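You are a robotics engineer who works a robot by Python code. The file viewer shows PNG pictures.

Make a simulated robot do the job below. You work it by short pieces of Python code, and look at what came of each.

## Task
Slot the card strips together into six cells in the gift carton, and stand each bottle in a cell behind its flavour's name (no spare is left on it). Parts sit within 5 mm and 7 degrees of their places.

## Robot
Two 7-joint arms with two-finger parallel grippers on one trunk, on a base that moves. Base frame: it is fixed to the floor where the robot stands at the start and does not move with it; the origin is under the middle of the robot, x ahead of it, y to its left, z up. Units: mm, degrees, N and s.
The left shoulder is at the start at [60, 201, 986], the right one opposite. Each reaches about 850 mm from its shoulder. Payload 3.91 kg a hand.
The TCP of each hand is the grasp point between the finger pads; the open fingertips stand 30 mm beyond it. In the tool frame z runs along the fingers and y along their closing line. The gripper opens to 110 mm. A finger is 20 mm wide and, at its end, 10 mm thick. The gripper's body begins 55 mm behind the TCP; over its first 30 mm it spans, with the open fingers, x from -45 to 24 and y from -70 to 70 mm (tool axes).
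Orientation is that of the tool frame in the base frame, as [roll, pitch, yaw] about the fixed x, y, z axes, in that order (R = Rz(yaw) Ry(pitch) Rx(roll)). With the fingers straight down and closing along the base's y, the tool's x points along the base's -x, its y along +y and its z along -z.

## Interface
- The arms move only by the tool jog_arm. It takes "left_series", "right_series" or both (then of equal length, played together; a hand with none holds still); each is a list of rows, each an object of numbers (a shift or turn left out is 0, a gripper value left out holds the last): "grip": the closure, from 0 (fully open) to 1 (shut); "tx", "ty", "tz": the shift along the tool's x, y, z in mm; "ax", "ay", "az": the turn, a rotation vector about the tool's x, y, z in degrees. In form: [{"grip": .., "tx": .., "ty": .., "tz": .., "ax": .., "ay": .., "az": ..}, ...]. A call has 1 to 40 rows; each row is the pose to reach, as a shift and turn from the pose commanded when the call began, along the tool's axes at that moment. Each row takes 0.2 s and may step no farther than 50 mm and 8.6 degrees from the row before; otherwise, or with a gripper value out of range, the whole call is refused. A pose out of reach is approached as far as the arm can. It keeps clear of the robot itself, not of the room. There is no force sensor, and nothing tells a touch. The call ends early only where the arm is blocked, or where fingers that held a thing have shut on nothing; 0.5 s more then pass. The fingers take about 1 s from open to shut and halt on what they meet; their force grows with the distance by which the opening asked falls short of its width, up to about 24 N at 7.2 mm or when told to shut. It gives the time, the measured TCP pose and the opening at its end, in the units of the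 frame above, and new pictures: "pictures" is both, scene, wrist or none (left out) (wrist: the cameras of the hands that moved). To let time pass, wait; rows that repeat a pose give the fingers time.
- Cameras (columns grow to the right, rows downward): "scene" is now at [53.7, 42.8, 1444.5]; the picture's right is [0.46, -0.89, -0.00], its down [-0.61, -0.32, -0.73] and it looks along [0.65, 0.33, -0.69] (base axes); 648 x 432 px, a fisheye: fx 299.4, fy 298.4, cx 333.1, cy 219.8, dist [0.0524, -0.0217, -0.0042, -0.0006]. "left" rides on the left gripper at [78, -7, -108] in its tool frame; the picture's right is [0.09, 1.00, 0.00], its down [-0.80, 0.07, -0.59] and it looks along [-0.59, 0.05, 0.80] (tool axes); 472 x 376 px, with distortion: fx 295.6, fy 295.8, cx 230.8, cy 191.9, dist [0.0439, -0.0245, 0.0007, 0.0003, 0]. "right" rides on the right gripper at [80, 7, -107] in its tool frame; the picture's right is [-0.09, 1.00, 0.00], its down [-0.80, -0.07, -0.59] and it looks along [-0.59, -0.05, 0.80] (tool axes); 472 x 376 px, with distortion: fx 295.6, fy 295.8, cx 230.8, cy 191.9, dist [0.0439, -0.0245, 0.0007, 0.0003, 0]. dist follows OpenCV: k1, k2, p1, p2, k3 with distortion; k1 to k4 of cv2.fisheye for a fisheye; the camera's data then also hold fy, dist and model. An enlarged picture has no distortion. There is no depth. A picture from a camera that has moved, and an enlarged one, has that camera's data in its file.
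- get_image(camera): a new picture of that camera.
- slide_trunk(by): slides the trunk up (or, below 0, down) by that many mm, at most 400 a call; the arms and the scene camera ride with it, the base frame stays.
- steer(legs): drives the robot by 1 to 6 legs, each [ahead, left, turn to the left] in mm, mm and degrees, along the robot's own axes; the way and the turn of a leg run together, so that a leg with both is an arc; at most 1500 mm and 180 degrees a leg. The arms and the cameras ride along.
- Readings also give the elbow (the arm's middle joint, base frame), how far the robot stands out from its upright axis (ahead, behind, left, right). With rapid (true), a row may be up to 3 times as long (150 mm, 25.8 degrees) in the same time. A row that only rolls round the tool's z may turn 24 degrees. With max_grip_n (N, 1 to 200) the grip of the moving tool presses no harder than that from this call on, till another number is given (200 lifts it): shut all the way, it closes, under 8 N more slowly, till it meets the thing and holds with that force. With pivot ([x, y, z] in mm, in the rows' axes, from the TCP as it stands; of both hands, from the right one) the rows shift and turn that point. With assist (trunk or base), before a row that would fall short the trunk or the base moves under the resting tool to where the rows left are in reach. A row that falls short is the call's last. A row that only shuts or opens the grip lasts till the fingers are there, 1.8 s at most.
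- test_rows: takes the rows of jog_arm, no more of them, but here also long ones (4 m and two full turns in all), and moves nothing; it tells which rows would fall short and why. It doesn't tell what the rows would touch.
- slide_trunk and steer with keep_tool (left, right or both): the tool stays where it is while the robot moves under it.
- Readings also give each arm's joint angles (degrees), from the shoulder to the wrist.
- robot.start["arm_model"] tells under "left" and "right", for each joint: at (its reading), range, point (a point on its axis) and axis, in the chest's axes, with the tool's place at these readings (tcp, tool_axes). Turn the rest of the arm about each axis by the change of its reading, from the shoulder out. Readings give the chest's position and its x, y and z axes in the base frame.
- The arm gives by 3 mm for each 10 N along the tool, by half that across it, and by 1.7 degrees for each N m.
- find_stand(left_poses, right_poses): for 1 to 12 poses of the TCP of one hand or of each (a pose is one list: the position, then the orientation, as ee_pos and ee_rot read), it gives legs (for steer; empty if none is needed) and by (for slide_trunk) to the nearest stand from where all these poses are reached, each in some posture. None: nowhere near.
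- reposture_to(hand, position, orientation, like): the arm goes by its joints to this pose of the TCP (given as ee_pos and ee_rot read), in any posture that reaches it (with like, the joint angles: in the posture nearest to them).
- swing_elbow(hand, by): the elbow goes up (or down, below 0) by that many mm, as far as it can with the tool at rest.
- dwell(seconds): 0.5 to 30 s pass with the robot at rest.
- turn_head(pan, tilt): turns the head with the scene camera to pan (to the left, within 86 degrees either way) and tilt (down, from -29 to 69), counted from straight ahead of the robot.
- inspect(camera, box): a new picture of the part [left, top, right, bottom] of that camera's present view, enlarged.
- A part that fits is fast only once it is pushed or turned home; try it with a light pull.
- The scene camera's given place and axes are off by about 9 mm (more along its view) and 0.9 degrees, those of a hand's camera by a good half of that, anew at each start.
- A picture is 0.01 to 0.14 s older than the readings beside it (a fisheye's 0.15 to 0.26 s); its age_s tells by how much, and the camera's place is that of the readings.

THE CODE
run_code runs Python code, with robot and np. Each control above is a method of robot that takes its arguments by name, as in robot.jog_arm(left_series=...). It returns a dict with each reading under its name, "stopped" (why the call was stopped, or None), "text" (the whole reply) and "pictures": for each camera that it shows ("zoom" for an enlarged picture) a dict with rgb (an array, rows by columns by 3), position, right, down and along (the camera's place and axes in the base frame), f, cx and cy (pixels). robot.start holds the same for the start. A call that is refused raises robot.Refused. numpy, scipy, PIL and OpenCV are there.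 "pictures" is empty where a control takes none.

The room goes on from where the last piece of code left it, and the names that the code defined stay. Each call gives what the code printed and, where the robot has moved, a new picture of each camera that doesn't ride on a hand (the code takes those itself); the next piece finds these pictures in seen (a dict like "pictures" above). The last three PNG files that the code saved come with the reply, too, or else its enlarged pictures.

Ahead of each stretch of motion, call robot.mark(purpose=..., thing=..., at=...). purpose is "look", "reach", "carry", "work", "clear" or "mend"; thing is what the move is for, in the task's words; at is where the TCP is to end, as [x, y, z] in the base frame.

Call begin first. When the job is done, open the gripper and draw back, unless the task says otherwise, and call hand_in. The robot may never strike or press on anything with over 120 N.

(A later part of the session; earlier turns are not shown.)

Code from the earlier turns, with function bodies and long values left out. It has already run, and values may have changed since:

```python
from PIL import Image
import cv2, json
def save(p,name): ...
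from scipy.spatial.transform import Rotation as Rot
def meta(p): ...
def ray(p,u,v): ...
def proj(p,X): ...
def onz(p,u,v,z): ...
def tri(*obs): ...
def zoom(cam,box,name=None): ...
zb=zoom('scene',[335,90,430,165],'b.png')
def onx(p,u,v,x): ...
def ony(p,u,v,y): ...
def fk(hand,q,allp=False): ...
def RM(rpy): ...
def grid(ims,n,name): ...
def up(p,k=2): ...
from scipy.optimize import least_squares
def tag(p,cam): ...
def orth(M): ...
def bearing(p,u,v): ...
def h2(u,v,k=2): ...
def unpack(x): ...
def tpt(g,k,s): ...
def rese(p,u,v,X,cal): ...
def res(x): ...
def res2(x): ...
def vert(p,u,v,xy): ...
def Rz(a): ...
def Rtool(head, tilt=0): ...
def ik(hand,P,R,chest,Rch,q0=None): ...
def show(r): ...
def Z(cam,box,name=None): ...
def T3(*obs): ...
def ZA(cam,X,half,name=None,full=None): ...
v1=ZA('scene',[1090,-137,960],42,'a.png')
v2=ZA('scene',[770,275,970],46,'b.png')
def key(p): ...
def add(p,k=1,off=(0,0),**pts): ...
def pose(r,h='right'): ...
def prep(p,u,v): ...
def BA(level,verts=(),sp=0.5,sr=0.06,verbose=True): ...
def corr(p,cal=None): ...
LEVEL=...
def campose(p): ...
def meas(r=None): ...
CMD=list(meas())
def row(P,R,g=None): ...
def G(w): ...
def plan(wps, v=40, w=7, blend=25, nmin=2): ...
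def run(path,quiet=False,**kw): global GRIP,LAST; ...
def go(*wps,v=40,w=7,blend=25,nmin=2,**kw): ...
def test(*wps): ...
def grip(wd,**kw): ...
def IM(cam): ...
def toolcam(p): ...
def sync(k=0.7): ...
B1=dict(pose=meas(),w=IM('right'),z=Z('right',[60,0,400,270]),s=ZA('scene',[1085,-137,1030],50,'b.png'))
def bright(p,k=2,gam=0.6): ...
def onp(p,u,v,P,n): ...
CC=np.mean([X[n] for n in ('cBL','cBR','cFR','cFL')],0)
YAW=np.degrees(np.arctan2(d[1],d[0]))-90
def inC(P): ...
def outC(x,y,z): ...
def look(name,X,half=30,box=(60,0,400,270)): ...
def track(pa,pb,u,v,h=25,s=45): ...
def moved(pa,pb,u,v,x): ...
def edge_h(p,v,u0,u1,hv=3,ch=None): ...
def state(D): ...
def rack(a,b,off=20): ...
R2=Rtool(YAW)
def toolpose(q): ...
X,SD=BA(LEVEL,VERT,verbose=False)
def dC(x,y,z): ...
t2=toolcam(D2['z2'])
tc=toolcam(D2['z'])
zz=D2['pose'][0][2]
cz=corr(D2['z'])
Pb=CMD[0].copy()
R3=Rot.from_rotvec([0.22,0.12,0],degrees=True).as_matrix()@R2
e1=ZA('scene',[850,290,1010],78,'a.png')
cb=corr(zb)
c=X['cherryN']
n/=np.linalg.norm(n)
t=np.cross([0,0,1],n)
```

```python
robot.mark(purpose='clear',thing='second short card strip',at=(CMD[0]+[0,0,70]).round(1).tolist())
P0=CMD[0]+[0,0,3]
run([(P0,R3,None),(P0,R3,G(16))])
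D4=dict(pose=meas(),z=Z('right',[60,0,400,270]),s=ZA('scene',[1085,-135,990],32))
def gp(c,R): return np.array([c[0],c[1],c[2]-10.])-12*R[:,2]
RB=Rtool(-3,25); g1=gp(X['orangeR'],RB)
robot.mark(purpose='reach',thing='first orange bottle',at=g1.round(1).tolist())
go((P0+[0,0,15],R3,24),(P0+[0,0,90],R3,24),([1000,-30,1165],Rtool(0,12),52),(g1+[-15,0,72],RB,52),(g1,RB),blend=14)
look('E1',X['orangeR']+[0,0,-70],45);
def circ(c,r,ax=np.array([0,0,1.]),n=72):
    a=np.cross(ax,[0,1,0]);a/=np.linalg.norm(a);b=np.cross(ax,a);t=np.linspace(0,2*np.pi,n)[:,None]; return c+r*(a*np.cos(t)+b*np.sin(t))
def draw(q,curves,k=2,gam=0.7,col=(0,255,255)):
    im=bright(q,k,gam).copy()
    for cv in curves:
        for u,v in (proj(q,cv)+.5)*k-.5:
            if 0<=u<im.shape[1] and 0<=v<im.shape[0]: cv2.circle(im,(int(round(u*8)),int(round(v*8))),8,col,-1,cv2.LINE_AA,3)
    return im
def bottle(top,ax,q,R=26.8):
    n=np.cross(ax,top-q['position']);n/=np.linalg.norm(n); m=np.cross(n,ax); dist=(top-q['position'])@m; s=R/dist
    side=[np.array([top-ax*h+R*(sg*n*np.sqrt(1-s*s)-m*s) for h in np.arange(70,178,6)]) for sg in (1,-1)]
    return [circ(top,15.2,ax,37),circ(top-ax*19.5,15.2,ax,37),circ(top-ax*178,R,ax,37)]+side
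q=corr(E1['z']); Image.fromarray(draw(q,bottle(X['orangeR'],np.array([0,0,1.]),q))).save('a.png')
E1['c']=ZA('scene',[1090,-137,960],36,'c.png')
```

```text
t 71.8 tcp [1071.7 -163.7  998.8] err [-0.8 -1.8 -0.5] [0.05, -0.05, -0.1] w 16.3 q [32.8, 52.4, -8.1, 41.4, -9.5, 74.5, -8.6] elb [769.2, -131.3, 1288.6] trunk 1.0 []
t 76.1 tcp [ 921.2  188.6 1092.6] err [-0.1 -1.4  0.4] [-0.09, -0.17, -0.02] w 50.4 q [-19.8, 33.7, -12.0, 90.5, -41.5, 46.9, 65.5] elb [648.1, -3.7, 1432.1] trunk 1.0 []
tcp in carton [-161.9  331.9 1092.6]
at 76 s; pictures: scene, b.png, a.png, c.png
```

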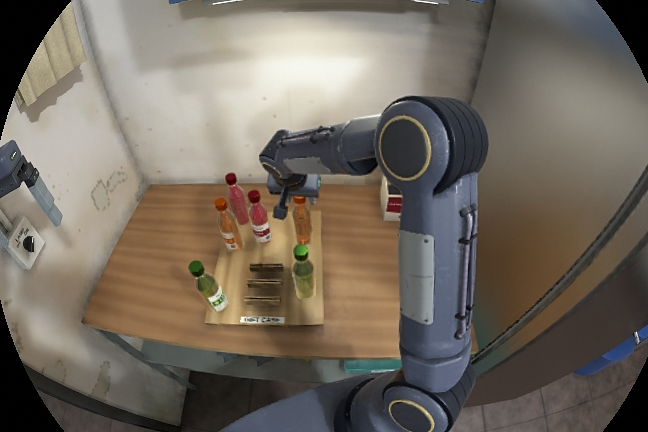

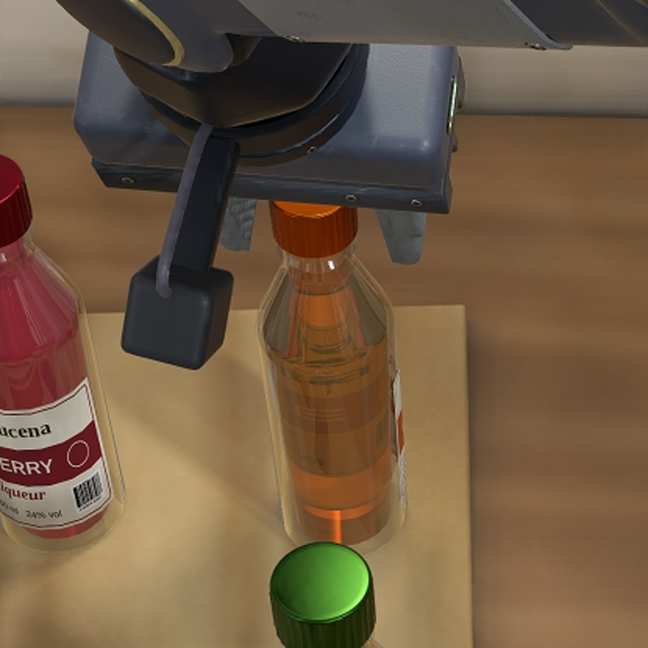

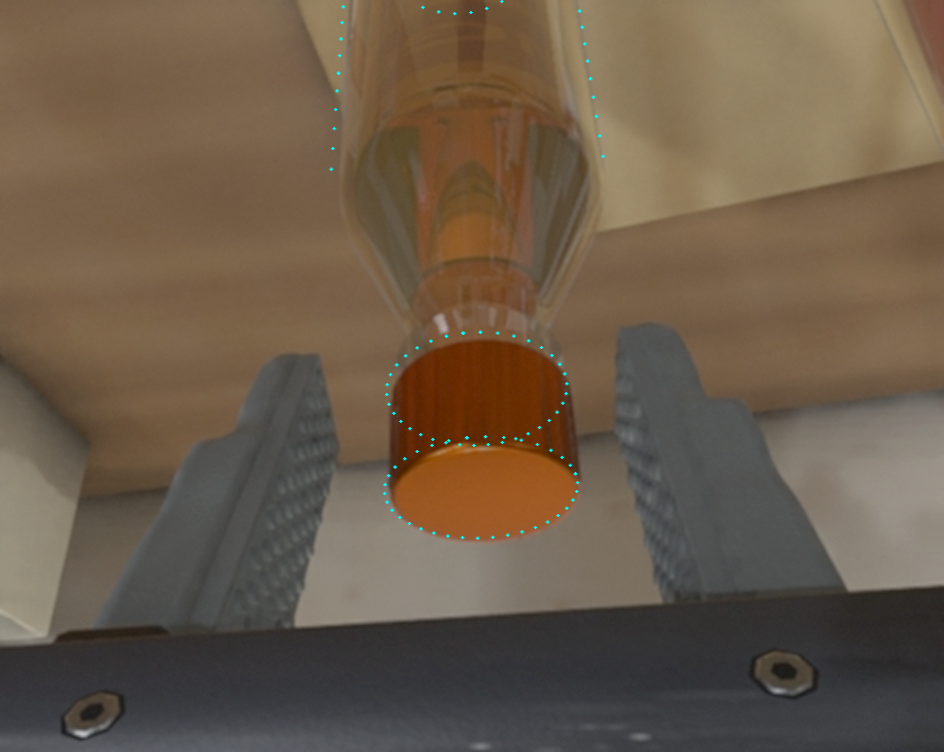

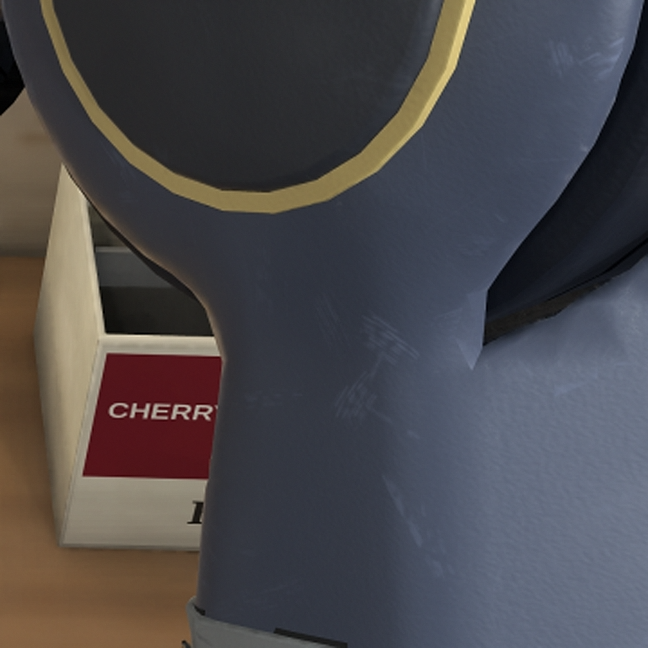

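```python
run([(CMD[0]+CMD[1][:,1]*1.7,RB,G(40)),(CMD[0]+CMD[1][:,1]*1.7,RB,1.0)])
E2=dict(pose=meas(),z=Z('right',[60,0,400,270]))
from scipy.ndimage import map_coordinates, gaussian_filter
def edgefit(q,model,x0,sig,widths=(8,4,2.5),smooth=1.0):
    # model(x) -> list of 3D polylines; fits x so that they lie on colour edges
    qs=q if isinstance(q,list) else [q]
    ims=[gaussian_filter(np.sqrt(k['rgb']/255.),(smooth,smooth,0)) for k in qs]; x=np.array(x0,float); x0=x.copy()
    M=(lambda x,k:model(x,k))
    for w in widths:
        T=[]
        for k,im in zip(qs,ims):
            cs=[proj(k,c) for c in M(x,k)]; U=np.vstack(cs); t=np.vstack([np.gradient(c,axis=0) for c in cs]); N=np.c_[-t[:,1],t[:,0]]/np.linalg.norm(t,axis=1)[:,None]
            s=np.arange(-w-.5,w+.51,.25); pts=U[:,None]+s[None,:,None]*N[:,None]
            pr=np.stack([map_coordinates(im[...,c],[pts[...,1],pts[...,0]],order=3,mode='nearest') for c in range(3)],-1)
            gm=np.linalg.norm(np.gradient(pr,axis=1),axis=2); j=(gm*np.exp(-.5*(s/(1.2*w))**2)).argmax(1)
            ok=(U[:,0]>3)&(U[:,1]>3)&(U[:,0]<im.shape[1]-4)&(U[:,1]<im.shape[0]-4)&(j>0)&(j<len(s)-1)&(gm[np.arange(len(j)),j]>0.0012)
            T.append((U+s[j][:,None]*N,N,ok))
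        f=lambda x:np.concatenate([((np.vstack([proj(k,c) for c in M(x,k)])-E)*N).sum(1)[ok]/1.0 for k,(E,N,ok) in zip(qs,T)]+[(x-x0)/sig])
        s_=least_squares(f,x,loss='cauchy',f_scale=1.0); x=s_.x
    return x,round(float(np.median(np.abs(s_.fun))),2),int(sum(t[2].sum() for t in T))
def arc(c,r,ax,q,a0,a1,n=16):
    d=c-q['position']; m=d-ax*(d@ax); m/=np.linalg.norm(m); nn=np.cross(ax,m); t=np.radians(np.linspace(a0,a1,n))[:,None]; return c+r*(m*np.cos(t)+nn*np.sin(t))
def sides(top,ax,q,R,hs):
    n=np.cross(ax,top-q['position']);n/=np.linalg.norm(n); m=np.cross(n,ax); s=R/((top-q['position'])@m)
    return [np.array([top-ax*h+R*(sg*n*np.sqrt(1-s*s)-m*s) for h in hs]) for sg in (1,-1)]
BD=[15.0,18.8,25.7]
def inhand(D,free=False,name='a.png',top0=None,ax0=None):
    q=toolcam(D['z']); P,R=D['pose']; ax0=R.T@[0,0,1.] if ax0 is None else ax0; ey=np.array([0,1.,0]); ex=np.cross(ey,ax0); ex/=np.linalg.norm(ex)
    if top0 is None: top0=np.array([0,0,12.])+10*ax0; top0+=ax0*(1091.4-P[2]-top0@ax0)
    def un(x):
        ax=ax0+np.radians(x[2])*ey; return top0+x[0]*ex+x[1]*ey,ax/np.linalg.norm(ax)
    def model(x,q):
        top,ax=un(x); return [arc(top,x[3]-.4,ax,q,-70,70),arc(top-ax*x[4],x[3],ax,q,115,245)]+sides(top,ax,q,x[3],np.arange(3,17,2))+sides(top,ax,q,x[5],np.arange(74,170,4))
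    x,e,n=edgefit(q,model,[0,0,0]+BD,np.array([3,3,.5]+([1,2,1] if free else [.01]*3)))
    top,ax=un(x); Image.fromarray(draw(q,model(x,q))).save(name); print('in hand: ahead, left, lean',x.round(2).tolist(),e,n)
    return top,ax,x
_,_,x=inhand(E1,True,'b.png'); BD=list(x[3:]); TOP,AX,_=inhand(E2)
# carton pose from the head camera
def seg(a,b,n=12): return np.linspace(np.array(a,float),np.array(b,float),n)
def cartonlines(x,q=None,rim=True):
    L=[]
    for yc in (58.7,0,-58.7):
        for z in (1002.5,940): L.append(seg([-61.4,yc-24,z],[-61.4,yc+24,z],8))
        for dy in (-27.4,27.4): L.append(seg([-61.4,yc+dy,945],[-61.4,yc+dy,998],8))
    if rim: L+=[seg([61.1,85,1008.8],[61.1,-85,1008.8],20),seg([61.1,89.9,915],[61.1,89.9,1003],8)]
    Rr=Rz(YAW+x[2]); return [c@Rr.T+[CC[0]+x[0],CC[1]+x[1],0] for c in L]
for nme,p in (('v1',v1),('B1',B1['s']),('B9',B9['s']),('C3',C3['s']),('D2',D2['s']),('D4',D4['s'])): print(nme,edgefit(corr(p),cartonlines,[0,0,0],np.array([5,5,2.]),(12,5,2.5)))
```

```text
t 76.9 tcp [ 921.5  189.5 1092.2] err [ 0.1 -2.2 -0.1] [-0.24, 0.06, 0.0] w 24.5 q [-19.8, 34.0, -11.8, 89.9, -41.1, 47.4, 65.2] elb [646.1, 0.3, 1428.9] trunk 1.0 []
in hand: ahead, left, lean [1.59, 1.81, 0.26, 15.27, 18.73, 25.98] 0.21 73
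in hand: ahead, left, lean [0.78, -0.56, 0.06, 15.27, 18.73, 25.98] 0.45 71
v1 (array([ 0.2,  0.4, -0.1]), 0.24, 124)
B1 (array([-0.2,  0.6, -0.1]), 0.23, 95)
B9 (array([-0.4,  1.4, -0.2]), 0.25, 103)
C3 (array([-0.9,  2.5, -0.1]), 0.25, 102)
D2 (array([-0.8,  2. ,  0.1]), 0.25, 111)
D4 (array([-2.9,  2.8, -0.6]), 0.26, 111)
at 77 s; pictures: scene, b.png, a.png
```

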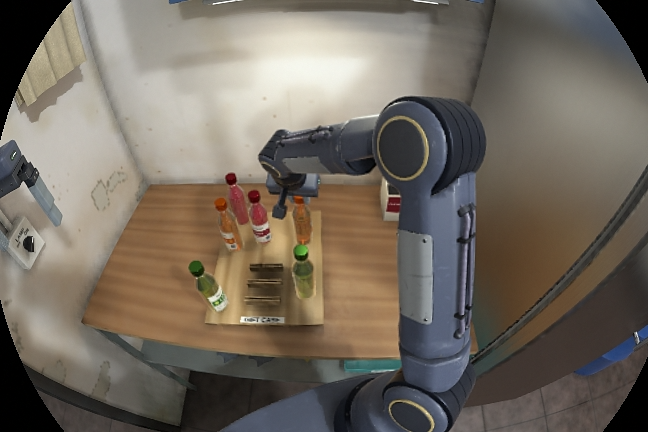

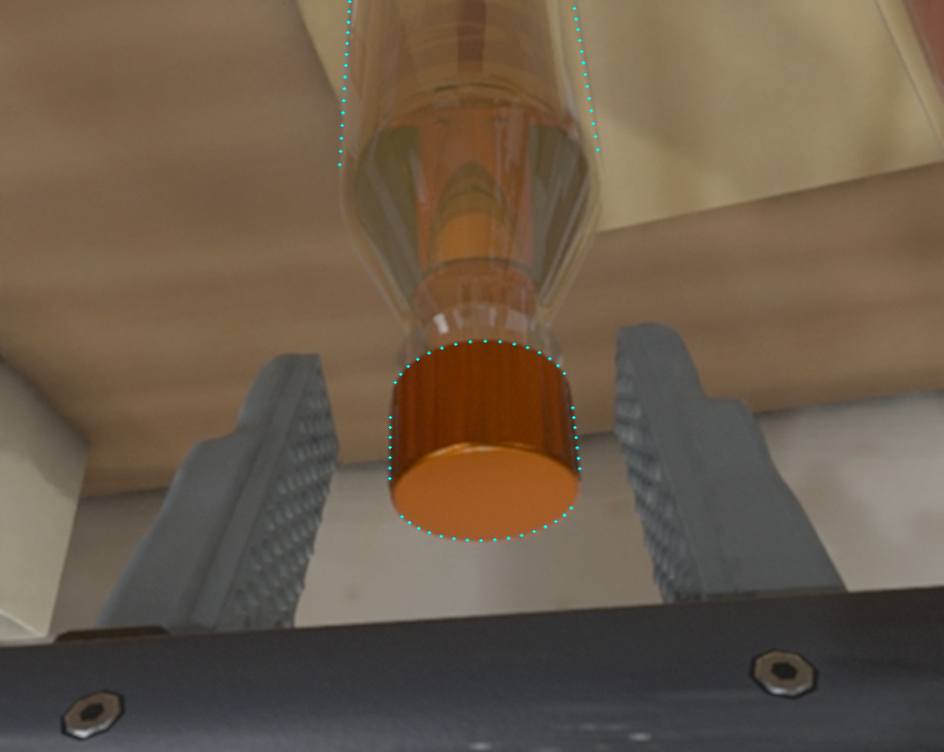

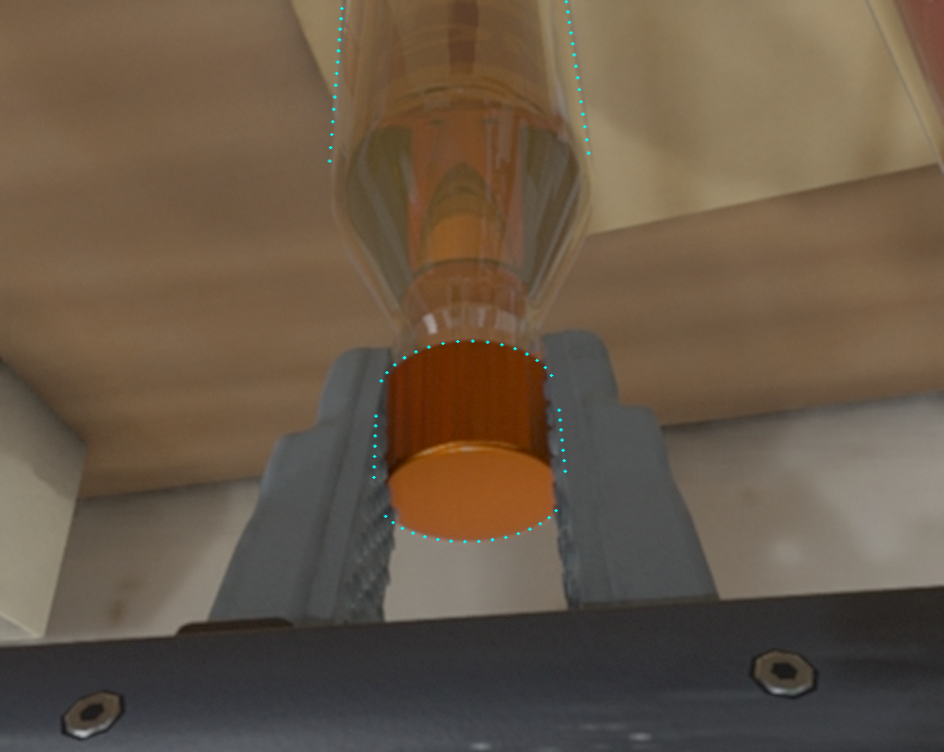

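```python
CP=np.array([-3.5,3.0,-0.5])
def cell(ix,iy): return np.r_[(Rz(YAW+CP[2])@[29.8*ix,59.0*iy,0])[:2]+CC[:2]+CP[:2],904.]
TOP=TOP.copy(); TOP[1]=-0.2; TOP+=0.3*np.cross([0,1.,0],AX)
def hold(bottom,R): return np.array(bottom,float)-R@(TOP-181*AX)
def upright(R):
    a=R@AX; v=np.cross(a,[0,0,1.]); return Rot.from_rotvec(0.6*v).as_matrix()@R
tgt=cell(1,-1); RP=upright(RB); print(tgt,hold(tgt,RP))
sync(0.8); P1=CMD[0].copy()
W=[(P1+[0,0,75],CMD[1]),(hold([1000,50,1040],RP),RP),(hold(tgt+[0,0,136],RP),RP),(hold(tgt+[0,0,114],RP),RP)]
test(*W)
robot.mark(purpose='carry',thing='first orange bottle',at=hold(tgt,RP).round(1).tolist())
go(*W,v=35,blend=16)
def lookb(name):
    P,R=meas(); b=P+R@(TOP-181*AX)
    D=dict(pose=(P,R),z=Z('right',[60,0,400,270]),s=ZA('scene',[1092,-137,1035],38),s2=ZA('scene',b+[0,0,30],24)); globals()[name]=D
    print('bottom by joints',b,'off target',b-tgt,'lean',np.degrees((R@AX)[:2]).round(2).tolist())
    q=corr(D['s']); x,e,n=edgefit(q,lambda x,q:cartonlines(x,q),CP,np.array([5,5,2.]),(10,5,2.5)); print('carton',x,e,n); D['cp']=x
    q2=corr(D['s2']); Image.fromarray(np.hstack([draw(q2,bottle(P+R@TOP,R@AX,q2,BD[2])+cartonlines(x),1),bright(q2,1,.7)])).save('b.png')
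    Image.fromarray(bright(D['z'],2,.7)).save('a.png'); return D
lookb('E3');
```

```text
[1123.2 -192.2  904. ] [1117.  -191.9 1085.8]
every row is in reach
t 81.4 tcp [1113.6 -191.9 1200.7] err [-3.4  0.   0.9] [0.05, -0.3, -0.44] w 24.5 q [29.6, 36.3, -8.7, 38.2, -8.5, 68.5, -5.9] elb [716.0, -139.8, 1372.1] trunk 1.0 []
bottom by joints [1120.8 -192.1 1019. ] off target [ -2.4   0.1 115. ] lean [-0.32, -0.12]
carton [-3.2  2.8 -0.6] 0.25 122
at 81 s; pictures: scene, b.png, a.png
```

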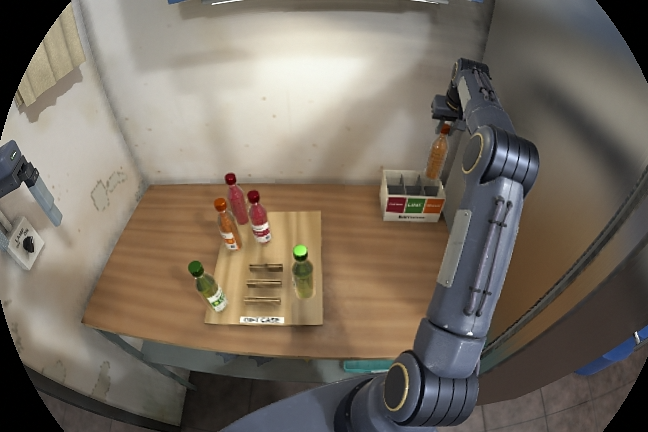

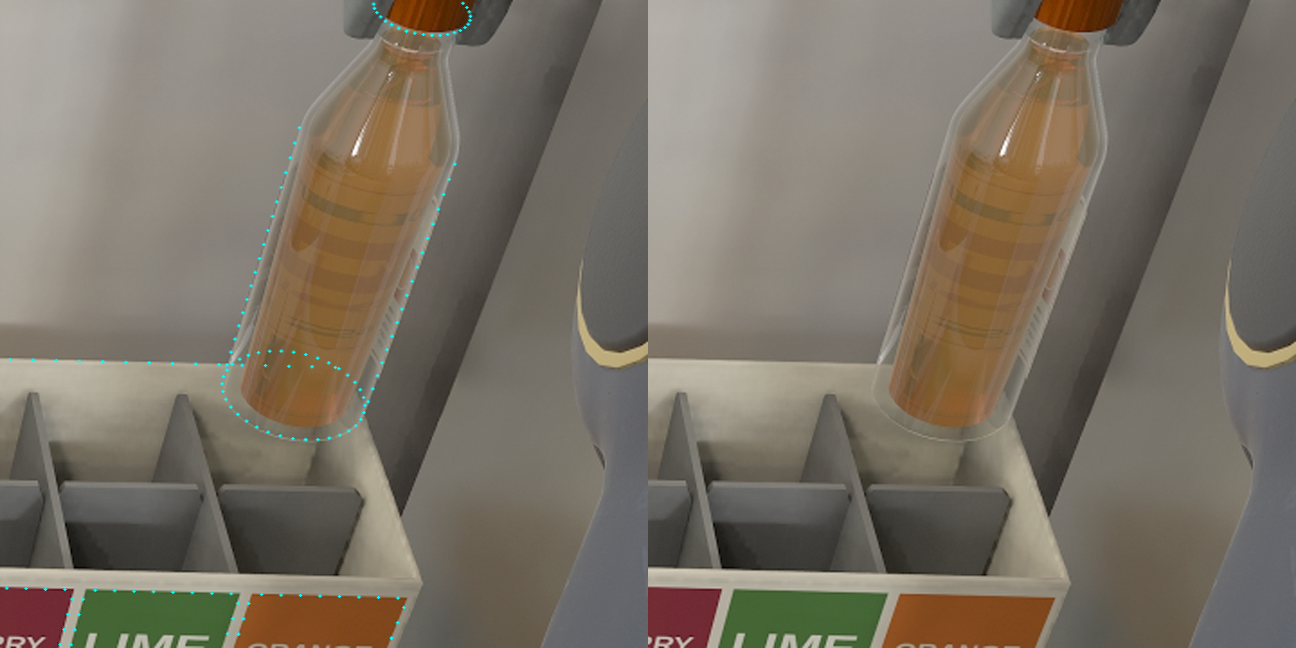

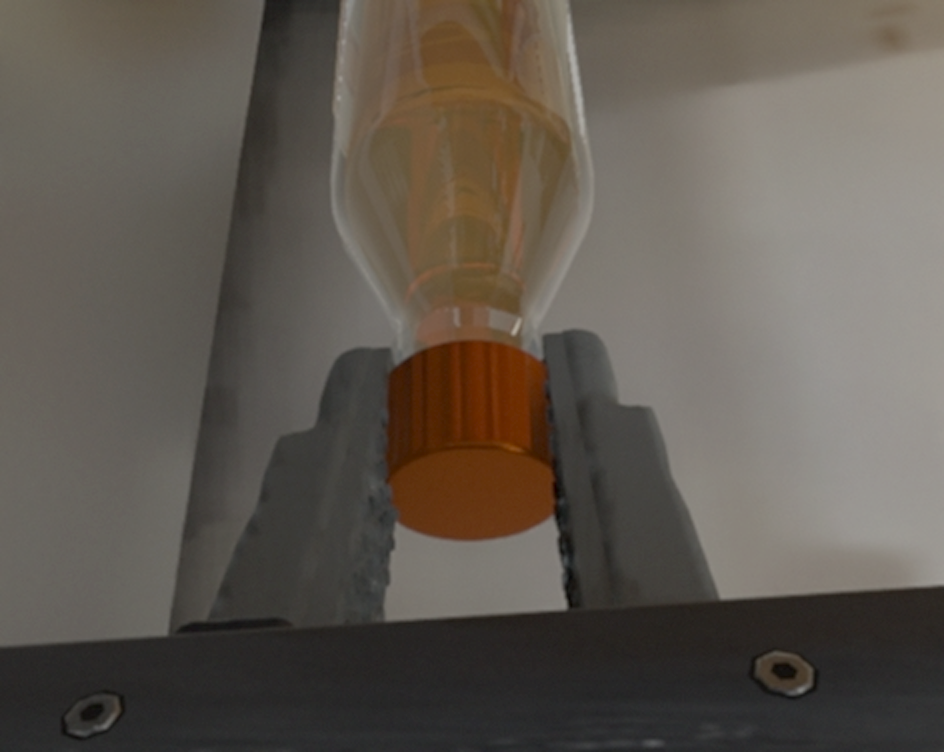

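```python
UP=np.array([0,0,1.])
for nme,p,b in (('limeR',e1,'limeR'),('cherryN',v2,'cherryN'),('limeL',D1['s'],'limeL'),('orangeL',C1['s'],'orangeL'),('orangeR',e1,'orangeR')):
    q=corr(p); c=X[b]
    print(nme,edgefit(q,lambda x,q:[arc(c-UP*x[0],26,UP,q,125,235)],[178],np.array([5.]),(5,2.5)))
def footfit(D,hb=178):
    P,R=D['pose']; top=P+R@TOP; b0=top-181*(R@AX); q=corr(D['s2'])
    def model(x,q):
        t=top+[x[2]*.3,x[2],0]; ax=t-(b0+[x[0],x[1],0]); ax/=np.linalg.norm(ax)
        return [arc(t-ax*hb,26,ax,q,110,250,24)]+sides(t,ax,q,26,np.arange(76,174,4))
    x,e,n=edgefit(q,model,[0,0,0],np.array([3,3,2.]),(7,4,2.5)); print('foot shift seen',x,e,n); return b0+[x[0],x[1],0],model(x,q)
def latt(x,cp):
    Rr=Rz(YAW+cp[2]); o=np.array([CC[0]+cp[0],CC[1]+cp[1],0]); L=[]
    for a,b in ((-80,-37),(-22,22),(37,80)):
        for s in (-1.5,1.5): L.append(seg([x[0]+s,a,998.1],[x[0]+s,b,998.1],8))
    for yc,k in ((29.3,2),(-29.3,3)):
        for a,b in ((-40,-5),(5,52)):
            for s in (-1.5,1.5): L.append(seg([a,yc+x[1]+s+a*np.radians(x[k]),998.1],[b,yc+x[1]+s+b*np.radians(x[k]),998.1],8))
    return [c@Rr.T+o for c in L]
def lattfit(D):
    x,e,n=edgefit(corr(D['s']),lambda x,q:latt(x,D['cp']),[0,0,0,0],np.array([2,2,3,3.]),(4,2.5,2)); print('lattice dx, dy, yawL, yawR',x,e,n); return x
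fb,mc=footfit(E3); lx=lattfit(E3); print(fb-tgt)
q=corr(E3['s2']); Image.fromarray(draw(q,mc+latt(lx,E3['cp']),2)[400:,:]).save('a.png')
```

```text
limeR (array([177.9]), 0.29, 16)
cherryN (array([177.3]), 0.36, 16)
limeL (array([177.5]), 0.29, 16)
orangeL (array([177.4]), 0.17, 11)
orangeR (array([175.3]), 0.57, 13)
foot shift seen [-0.1 -0.6 -0.2] 0.47 74
lattice dx, dy, yawL, yawR [ 0.8  0.6 -0.3  0.6] 0.24 111
[ -2.5  -0.5 115. ]
at 81 s; pictures: a.png
```

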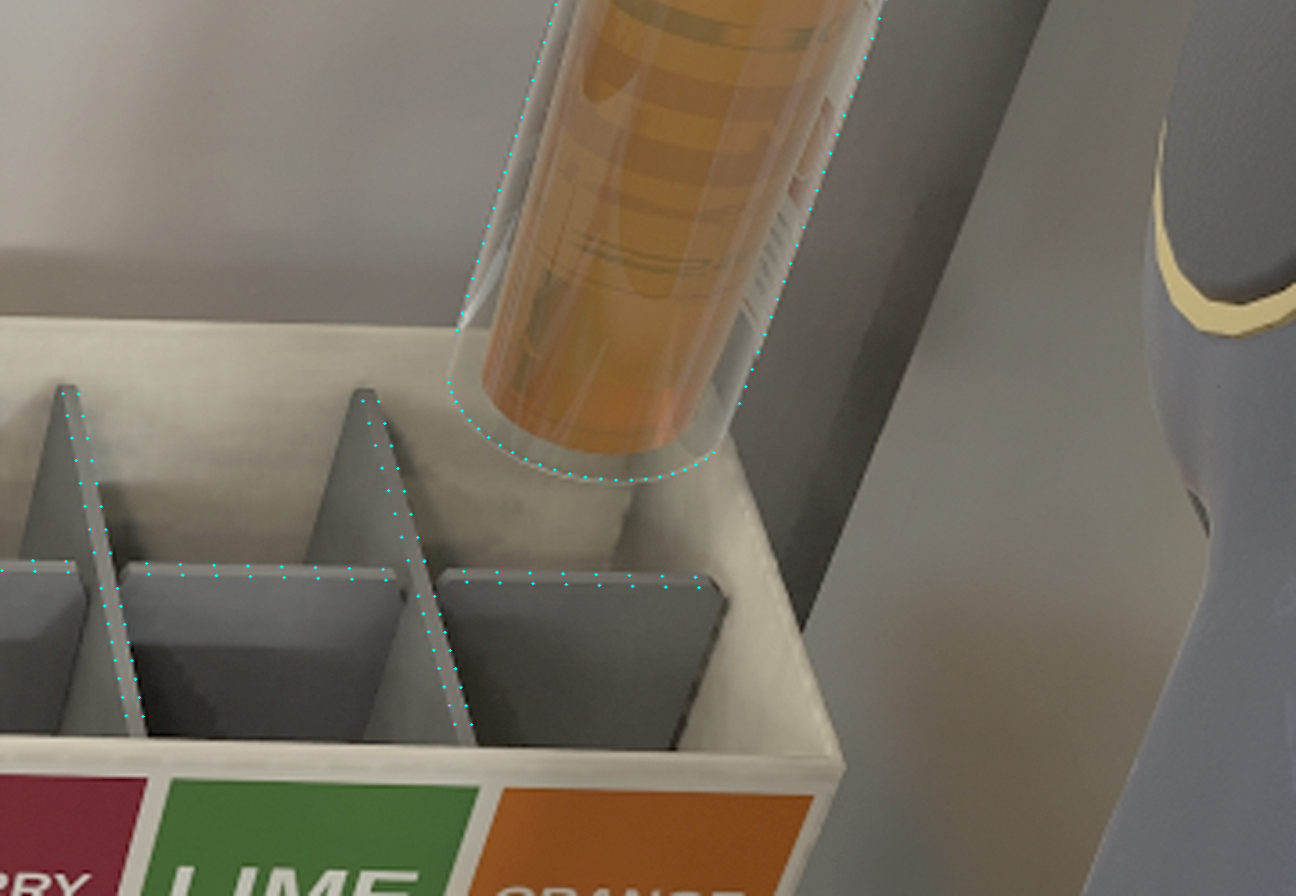

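```python
def insert(D,shift):
    P,R=D['pose']; a=R@AX; dR=Rot.from_rotvec(0.8*np.cross(a,UP)).as_matrix()
    off=TOP-181*AX; foot=CMD[0]+CMD[1]@off+[shift[0],shift[1],0]; Rn=dR@CMD[1]; h=(P+R@off)[2]-904; e0=P[2]-CMD[0][2]
    at=lambda dz:(foot+[0,0,dz]-Rn@off,Rn)
    r=go(at(-5),at(-(h-80)),v=8,blend=2)
    P,R=meas(); b=P+R@off; z=Z('right',[60,0,400,270]); slip=np.array(track(D['z'],z,236,224,h=30,s=25))-[236,224]
    print('foot',b-tgt,'slip px',slip)
    if r['stopped'] or b[2]>904+80+2.5 or np.abs(slip).max()>3: print('HELD UP'); return False
    r=go(at(-h-1.5),v=20); P,R=meas(); z=Z('right',[60,0,400,270]); slip=np.array(track(D['z'],z,236,224,h=30,s=25))-[236,224]
    b=P+R@off; print('foot',b-tgt,'slip px',slip); return (not r['stopped']) and b[2]<906 and np.abs(slip).max()<4
ok=insert(E3,(3.3,0.3)); print(ok)
look('E4',[1092,-137,1000],38);
```

```text
t 83.1 tcp [1119.6 -191.9 1165.6] err [-1.5 -0.6  0.7] [0.13, 0.07, -0.45] w 24.5 q [30.5, 38.1, -8.7, 41.2, -8.2, 64.2, -5.9] elb [719.8, -139.9, 1360.3] trunk 1.0 []
foot [ 1.5  0.1 79.8] slip px [-0.1  0.1]
t 84.7 tcp [1117.8 -190.8 1086.6] err [-3.4  0.5  3.3] [0.23, -0.19, -0.45] w 24.5 q [32.4, 40.1, -8.7, 51.8, -7.7, 51.1, -5.9] elb [734.3, -142.5, 1349.4] trunk 1.0 []
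foot [0.5 1.5 0.8] slip px [-0.2  0.2]
True
tcp in carton [  20.5  -54.5 1086.6]
at 85 s; pictures: scene, b.png, a.png
```

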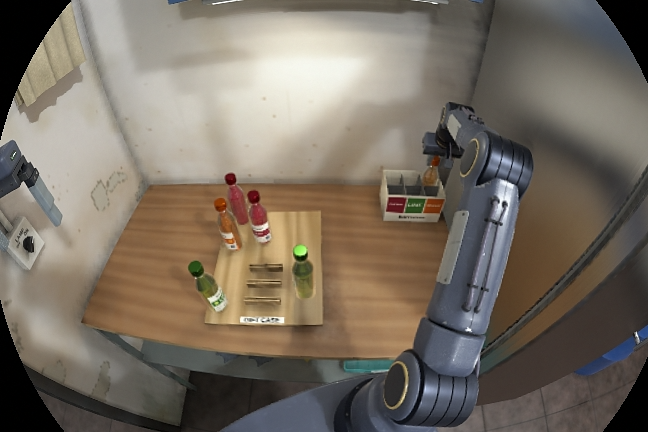

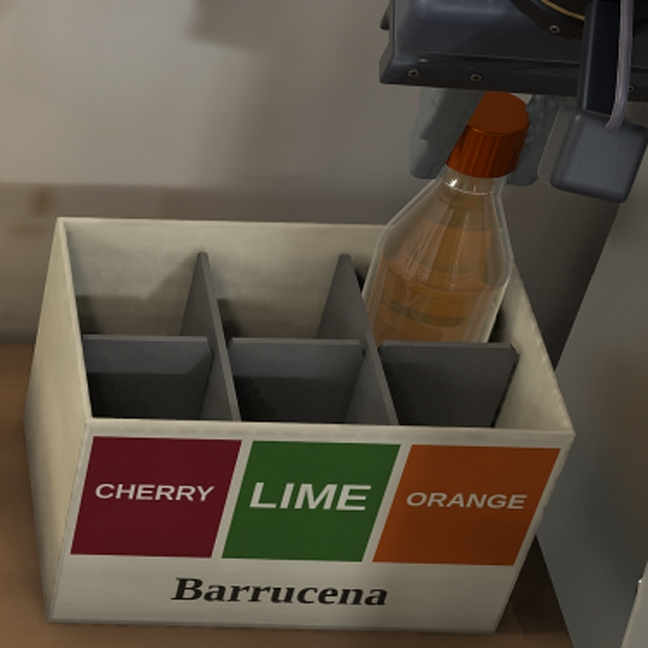

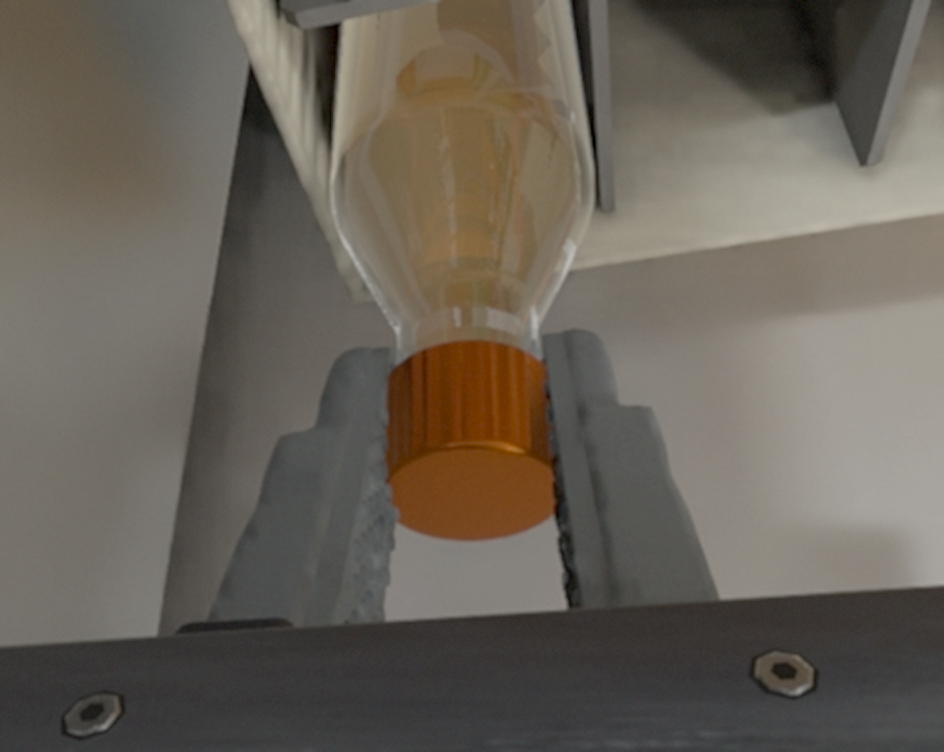

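```python
def release_and_reach(prev,name,b,Rg,via=(),zc=1160):
    robot.mark(purpose='clear',thing=prev,at=(CMD[0]+[-12,0,60]).round(1).tolist())
    grip(44)
    global REL; REL=dict(pose=meas(),z=Z('right',[60,0,400,270]))
    sync(0.5); P0=CMD[0].copy(); R0=CMD[1]; g=gp(X[b],Rg); bk=lambda R:np.r_[-R[:2,2]*35,0]
    robot.mark(purpose='reach',thing=name,at=g.round(1).tolist())
    W=[(np.r_[P0[:2],zc]+bk(R0),R0,44),*via,(np.r_[g[:2],zc]+bk(Rg),Rg,52),(g,Rg)]
    t=robot.test_rows(right_series=[row(q[0],q[1]) for q in W])['text']; print(t)
    if 'every row' not in t: return
    go(*W,blend=14)
    D=dict(pose=meas(),z=Z('right',[60,0,400,270])); P,R=D['pose']
    top,ax,x=inhand(D,top0=R.T@(X[b]-P)); D['off']=R@(top-10*ax-[0,0,12.]); print('cap off the grip point',D['off']); return D
RG=Rtool(20,25)
F1=release_and_reach('first orange bottle','first lime bottle','limeR',RG)
```

```text
t 86.2 tcp [1118.5 -190.8 1082.3] err [-2.6  0.5 -1.1] [0.2, -0.13, -0.4] w 43.8 q [32.6, 40.3, -8.7, 51.9, -7.6, 50.7, -5.9] elb [731.0, -143.6, 1345.6] trunk 1.0 []
every row is in reach
t 91.0 tcp [ 753.1  164.4 1092.2] err [-0.4  1.3 -0. ] [0.14, 0.14, 0.2] w 52.8 q [-17.8, 13.3, 6.1, 124.1, -53.9, 40.6, 69.5] elb [580.1, -106.2, 1460.4] trunk 1.0 []
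in hand: ahead, left, lean [1.67, -0.36, 0.13, 15.27, 18.73, 25.98] 0.27 74
cap off the grip point [ 2.2 -1.1  0. ]
at 91 s; pictures: scene, a.png
```

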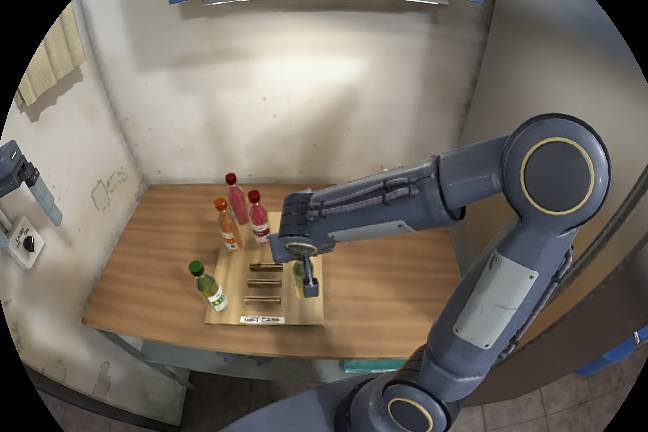

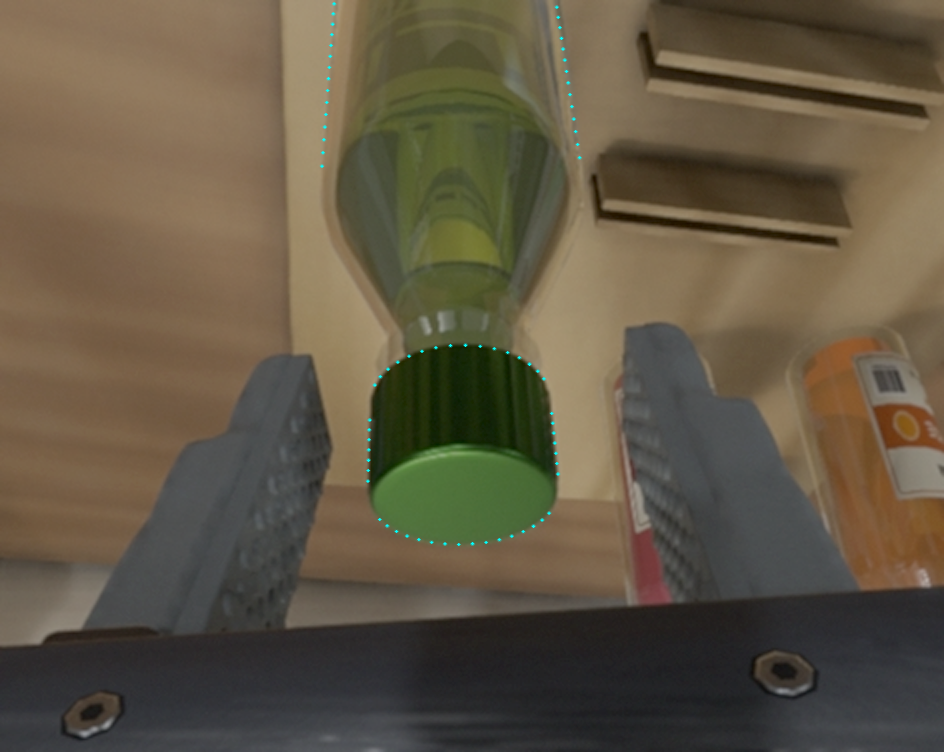

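```python
def grip_and_carry(D,name,ix,iy,Rp,via,tagn,lift=75,hi=136):
    global TOP,AX,tgt,RP
    o=np.clip(D['off'],-5,5); ey=CMD[1][:,1]; o=ey*(o@ey)
    r=run([(CMD[0]+o,CMD[1],G(40)),(CMD[0]+o,CMD[1],1.0)])
    if not 22<r['right_width']<32: print('no bottle'); return
    D2_=dict(pose=meas(),z=Z('right',[60,0,400,270])); TOP,AX,_=inhand(D2_,name='c.png'); TOP[1]=-0.2
    tgt=cell(ix,iy); RP=upright(Rp); sync(0.8); P1=CMD[0].copy()
    W=[(P1+(np.array([0,0,lift]) if np.isscalar(lift) else np.array(lift)),CMD[1])]+[(hold(p,R_),R_) for p,R_ in via]+[(hold(tgt+[0,0,hi],RP),RP),(hold(tgt+[0,0,114],RP),RP)]
    t=robot.test_rows(right_series=[row(q[0],q[1]) for q in W])['text']; print(t)
    if 'every row' not in t: return
    robot.mark(purpose='carry',thing=name,at=hold(tgt,RP).round(1).tolist())
    go(*W,v=35,blend=14)
    return survey(tagn,ix,iy)
def survey(tagn,ix,iy):
    global CP,tgt
    E=lookb(tagn); fb,mc=footfit(E,177.6); lx=lattfit(E); CP=E['cp'].copy(); tgt=cell(ix,iy)+dC(lx[0]/2,lx[1]*(1 if iy==0 else .5),0)
    P,R=E['pose']; b=P+R@(TOP-181*AX); E['shift']=(tgt-(0.65*fb+0.35*b))[:2]; print('shift',E['shift'])
    q=corr(E['s2']); Image.fromarray(np.hstack([draw(q,mc+latt(lx,E['cp']),1),bright(E['s'],1,.7)])).save('b.png'); return E
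F3=grip_and_carry(F1,'first lime bottle',1,0,RB,[([980,-20,1040],RB)],'F3')
```

```text
t 91.9 tcp [ 753.6  162.9 1091.4] err [-0.5  1.3 -0.8] [0.08, -0.11, 0.12] w 24.9 q [-17.6, 12.9, 5.9, 124.4, -54.3, 40.4, 69.6] elb [581.8, -102.5, 1463.9] trunk 1.0 []
in hand: ahead, left, lean [0.42, 0.11, 0.01, 15.27, 18.73, 25.97] 0.48 69
every row is in reach
t 96.6 tcp [1116.3 -135.8 1198.8] err [ 0.  -3.2 -0.3] [0.02, 0.24, 0.12] w 24.9 q [25.7, 36.3, -3.4, 41.1, -16.2, 67.9, 1.6] elb [715.6, -125.1, 1372.9] trunk 1.0 []
bottom by joints [1120.8 -136.3 1017.7] off target [ -0.7  -3.1 113.7] lean [0.29, -0.01]
carton [-3.2  2.7 -0.5] 0.27 120
foot shift seen [-0.1  0.4  0.4] 0.54 74
lattice dx, dy, yawL, yawR [ 0.9  0.6 -0.3  0.5] 0.26 112
shift [1.5 3.2]
at 97 s; pictures: scene, c.png, a.png, b.png
```

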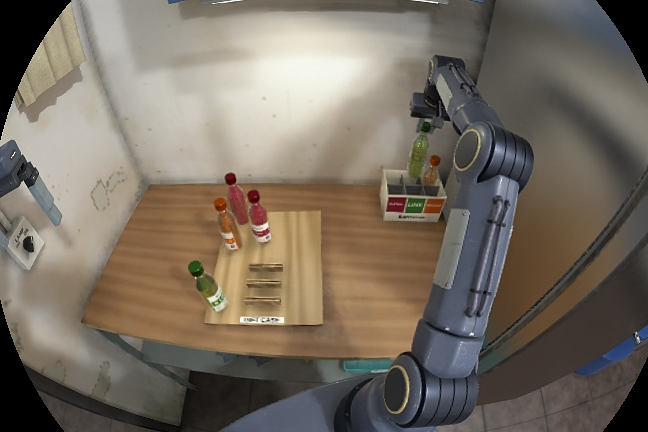

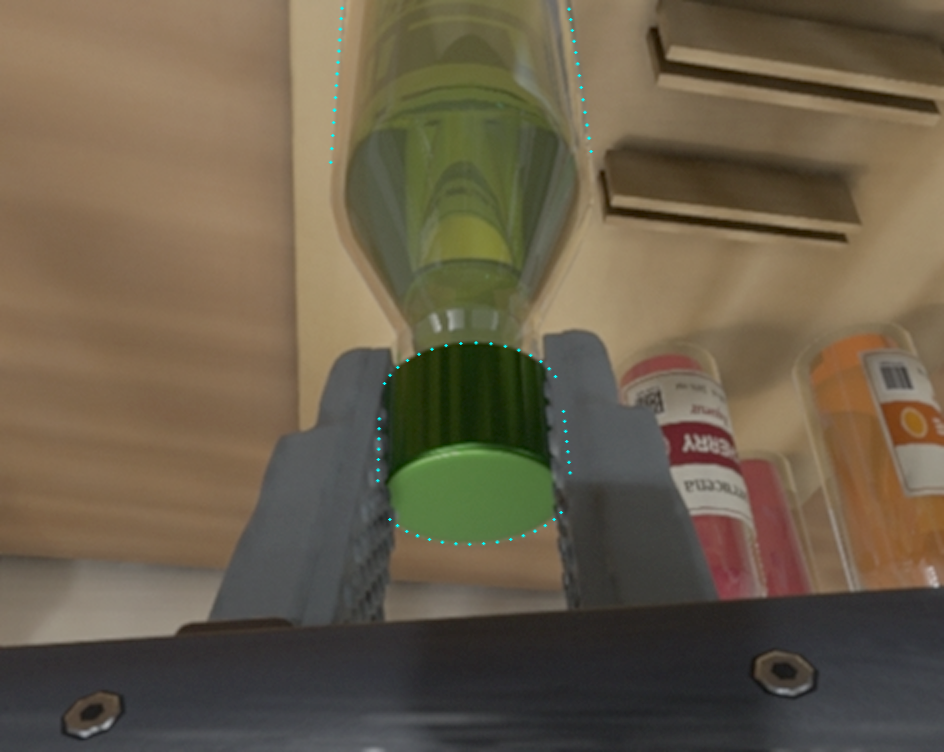

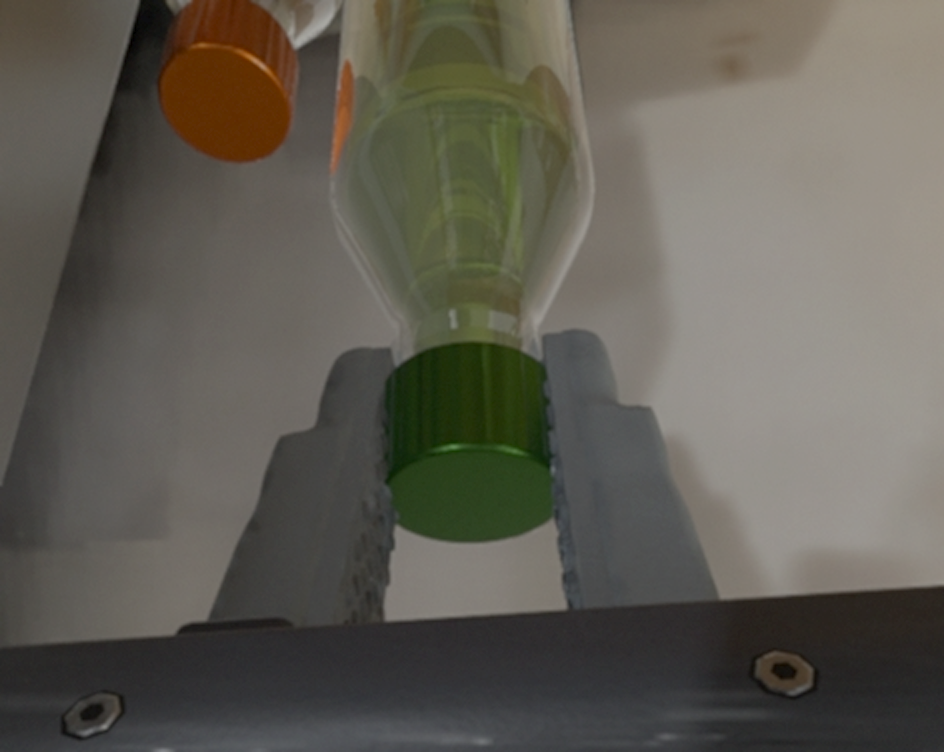

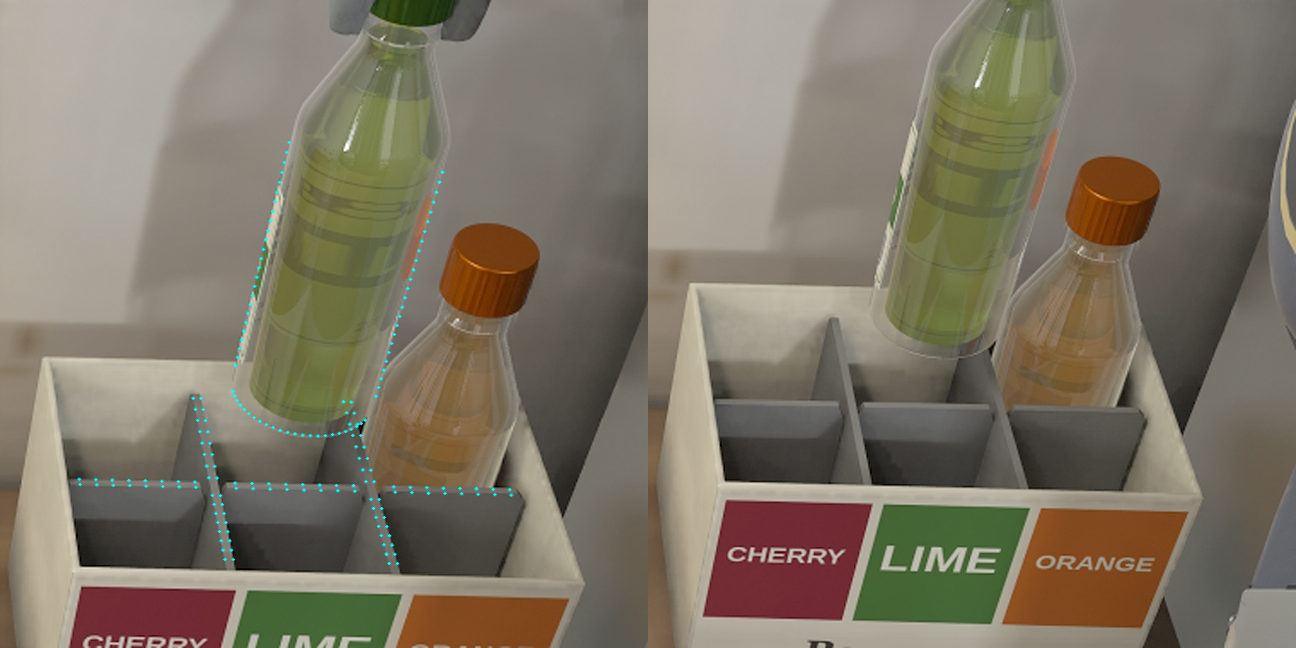

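```python
def insert(D,shift):
    P,R=D['pose']; a=R@AX; dR=Rot.from_rotvec(0.7*np.cross(a,UP)).as_matrix()
    off=TOP-181*AX; foot=CMD[0]+CMD[1]@off+[shift[0],shift[1],0]; Rn=dR@CMD[1]; h=(P+R@off)[2]-904
    at=lambda dz:(foot+[0,0,dz]-Rn@off,Rn)
    u,v=[int(t) for t in proj(toolcam(D['z']),TOP-10*AX)[0]]
    def chk():
        P,R=meas(); b=P+R@off; z=Z('right',[60,0,400,270]); slip=np.array(track(D['z'],z,u,v,h=45,s=25))-[u,v]; print('foot',b-tgt,'slip px',slip); return b[2]-904,np.abs(slip).max()
    r=go(at(-5),at(-(h-82)),v=9,blend=2); z,s=chk()
    if r['stopped'] or z>84.5 or s>3: print('HELD UP'); return False
    r=go(at(-h-0.6),v=22); z,s=chk(); return (not r['stopped']) and z<2.5 and s<4
ok=insert(F3,F3['shift']); print(ok)
if ok:
    F4=ZA('scene',[1092,-137,1010],38,'b.png')
    G1_=release_and_reach('first lime bottle','first cherry bottle','cherryN',Rtool(15,25))
```

```text
t 98.0 tcp [1117.4 -132.5 1168.3] err [ 0.3 -3.   0.9] [0.03, 0.06, 0.22] w 24.9 q [26.1, 36.1, -3.8, 47.2, -16.3, 61.7, 2.7] elb [714.5, -126.9, 1370.8] trunk 1.0 []
foot [ 0.9 -0.1 83.3] slip px [0. 0.]
t 99.5 tcp [1115.5 -131.5 1086.4] err [-1.6 -2.   1.6] [0.01, 0.01, 0.09] w 24.9 q [28.1, 38.6, -4.7, 57.4, -16.4, 48.6, 4.1] elb [725.5, -129.3, 1360.0] trunk 1.0 []
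foot [-0.8  0.9  1.4] slip px [0.  0.1]
True
t 100.3 tcp [1116.5 -131.1 1085.4] err [-0.6 -1.6  0.7] [-0.06, 0.07, 0.14] w 43.7 q [28.1, 38.8, -4.7, 57.2, -16.5, 48.6, 4.2] elb [725.3, -131.9, 1358.8] trunk 1.0 []
every row is in reach
t 104.9 tcp [ 919.7  304.  1092.3] err [ 1.3 -0.8  0. ] [-0.0, -0.13, 0.09] w 52.9 q [-21.2, 44.6, -4.5, 75.7, -38.4, 49.2, 50.9] elb [669.0, 46.0, 1400.4] trunk 1.0 []
in hand: ahead, left, lean [0.08, -0.66, -0.07, 15.27, 18.73, 25.98] 0.28 71
cap off the grip point [-1.   0.2 -0. ]
at 105 s; pictures: scene, b.png, a.png
```

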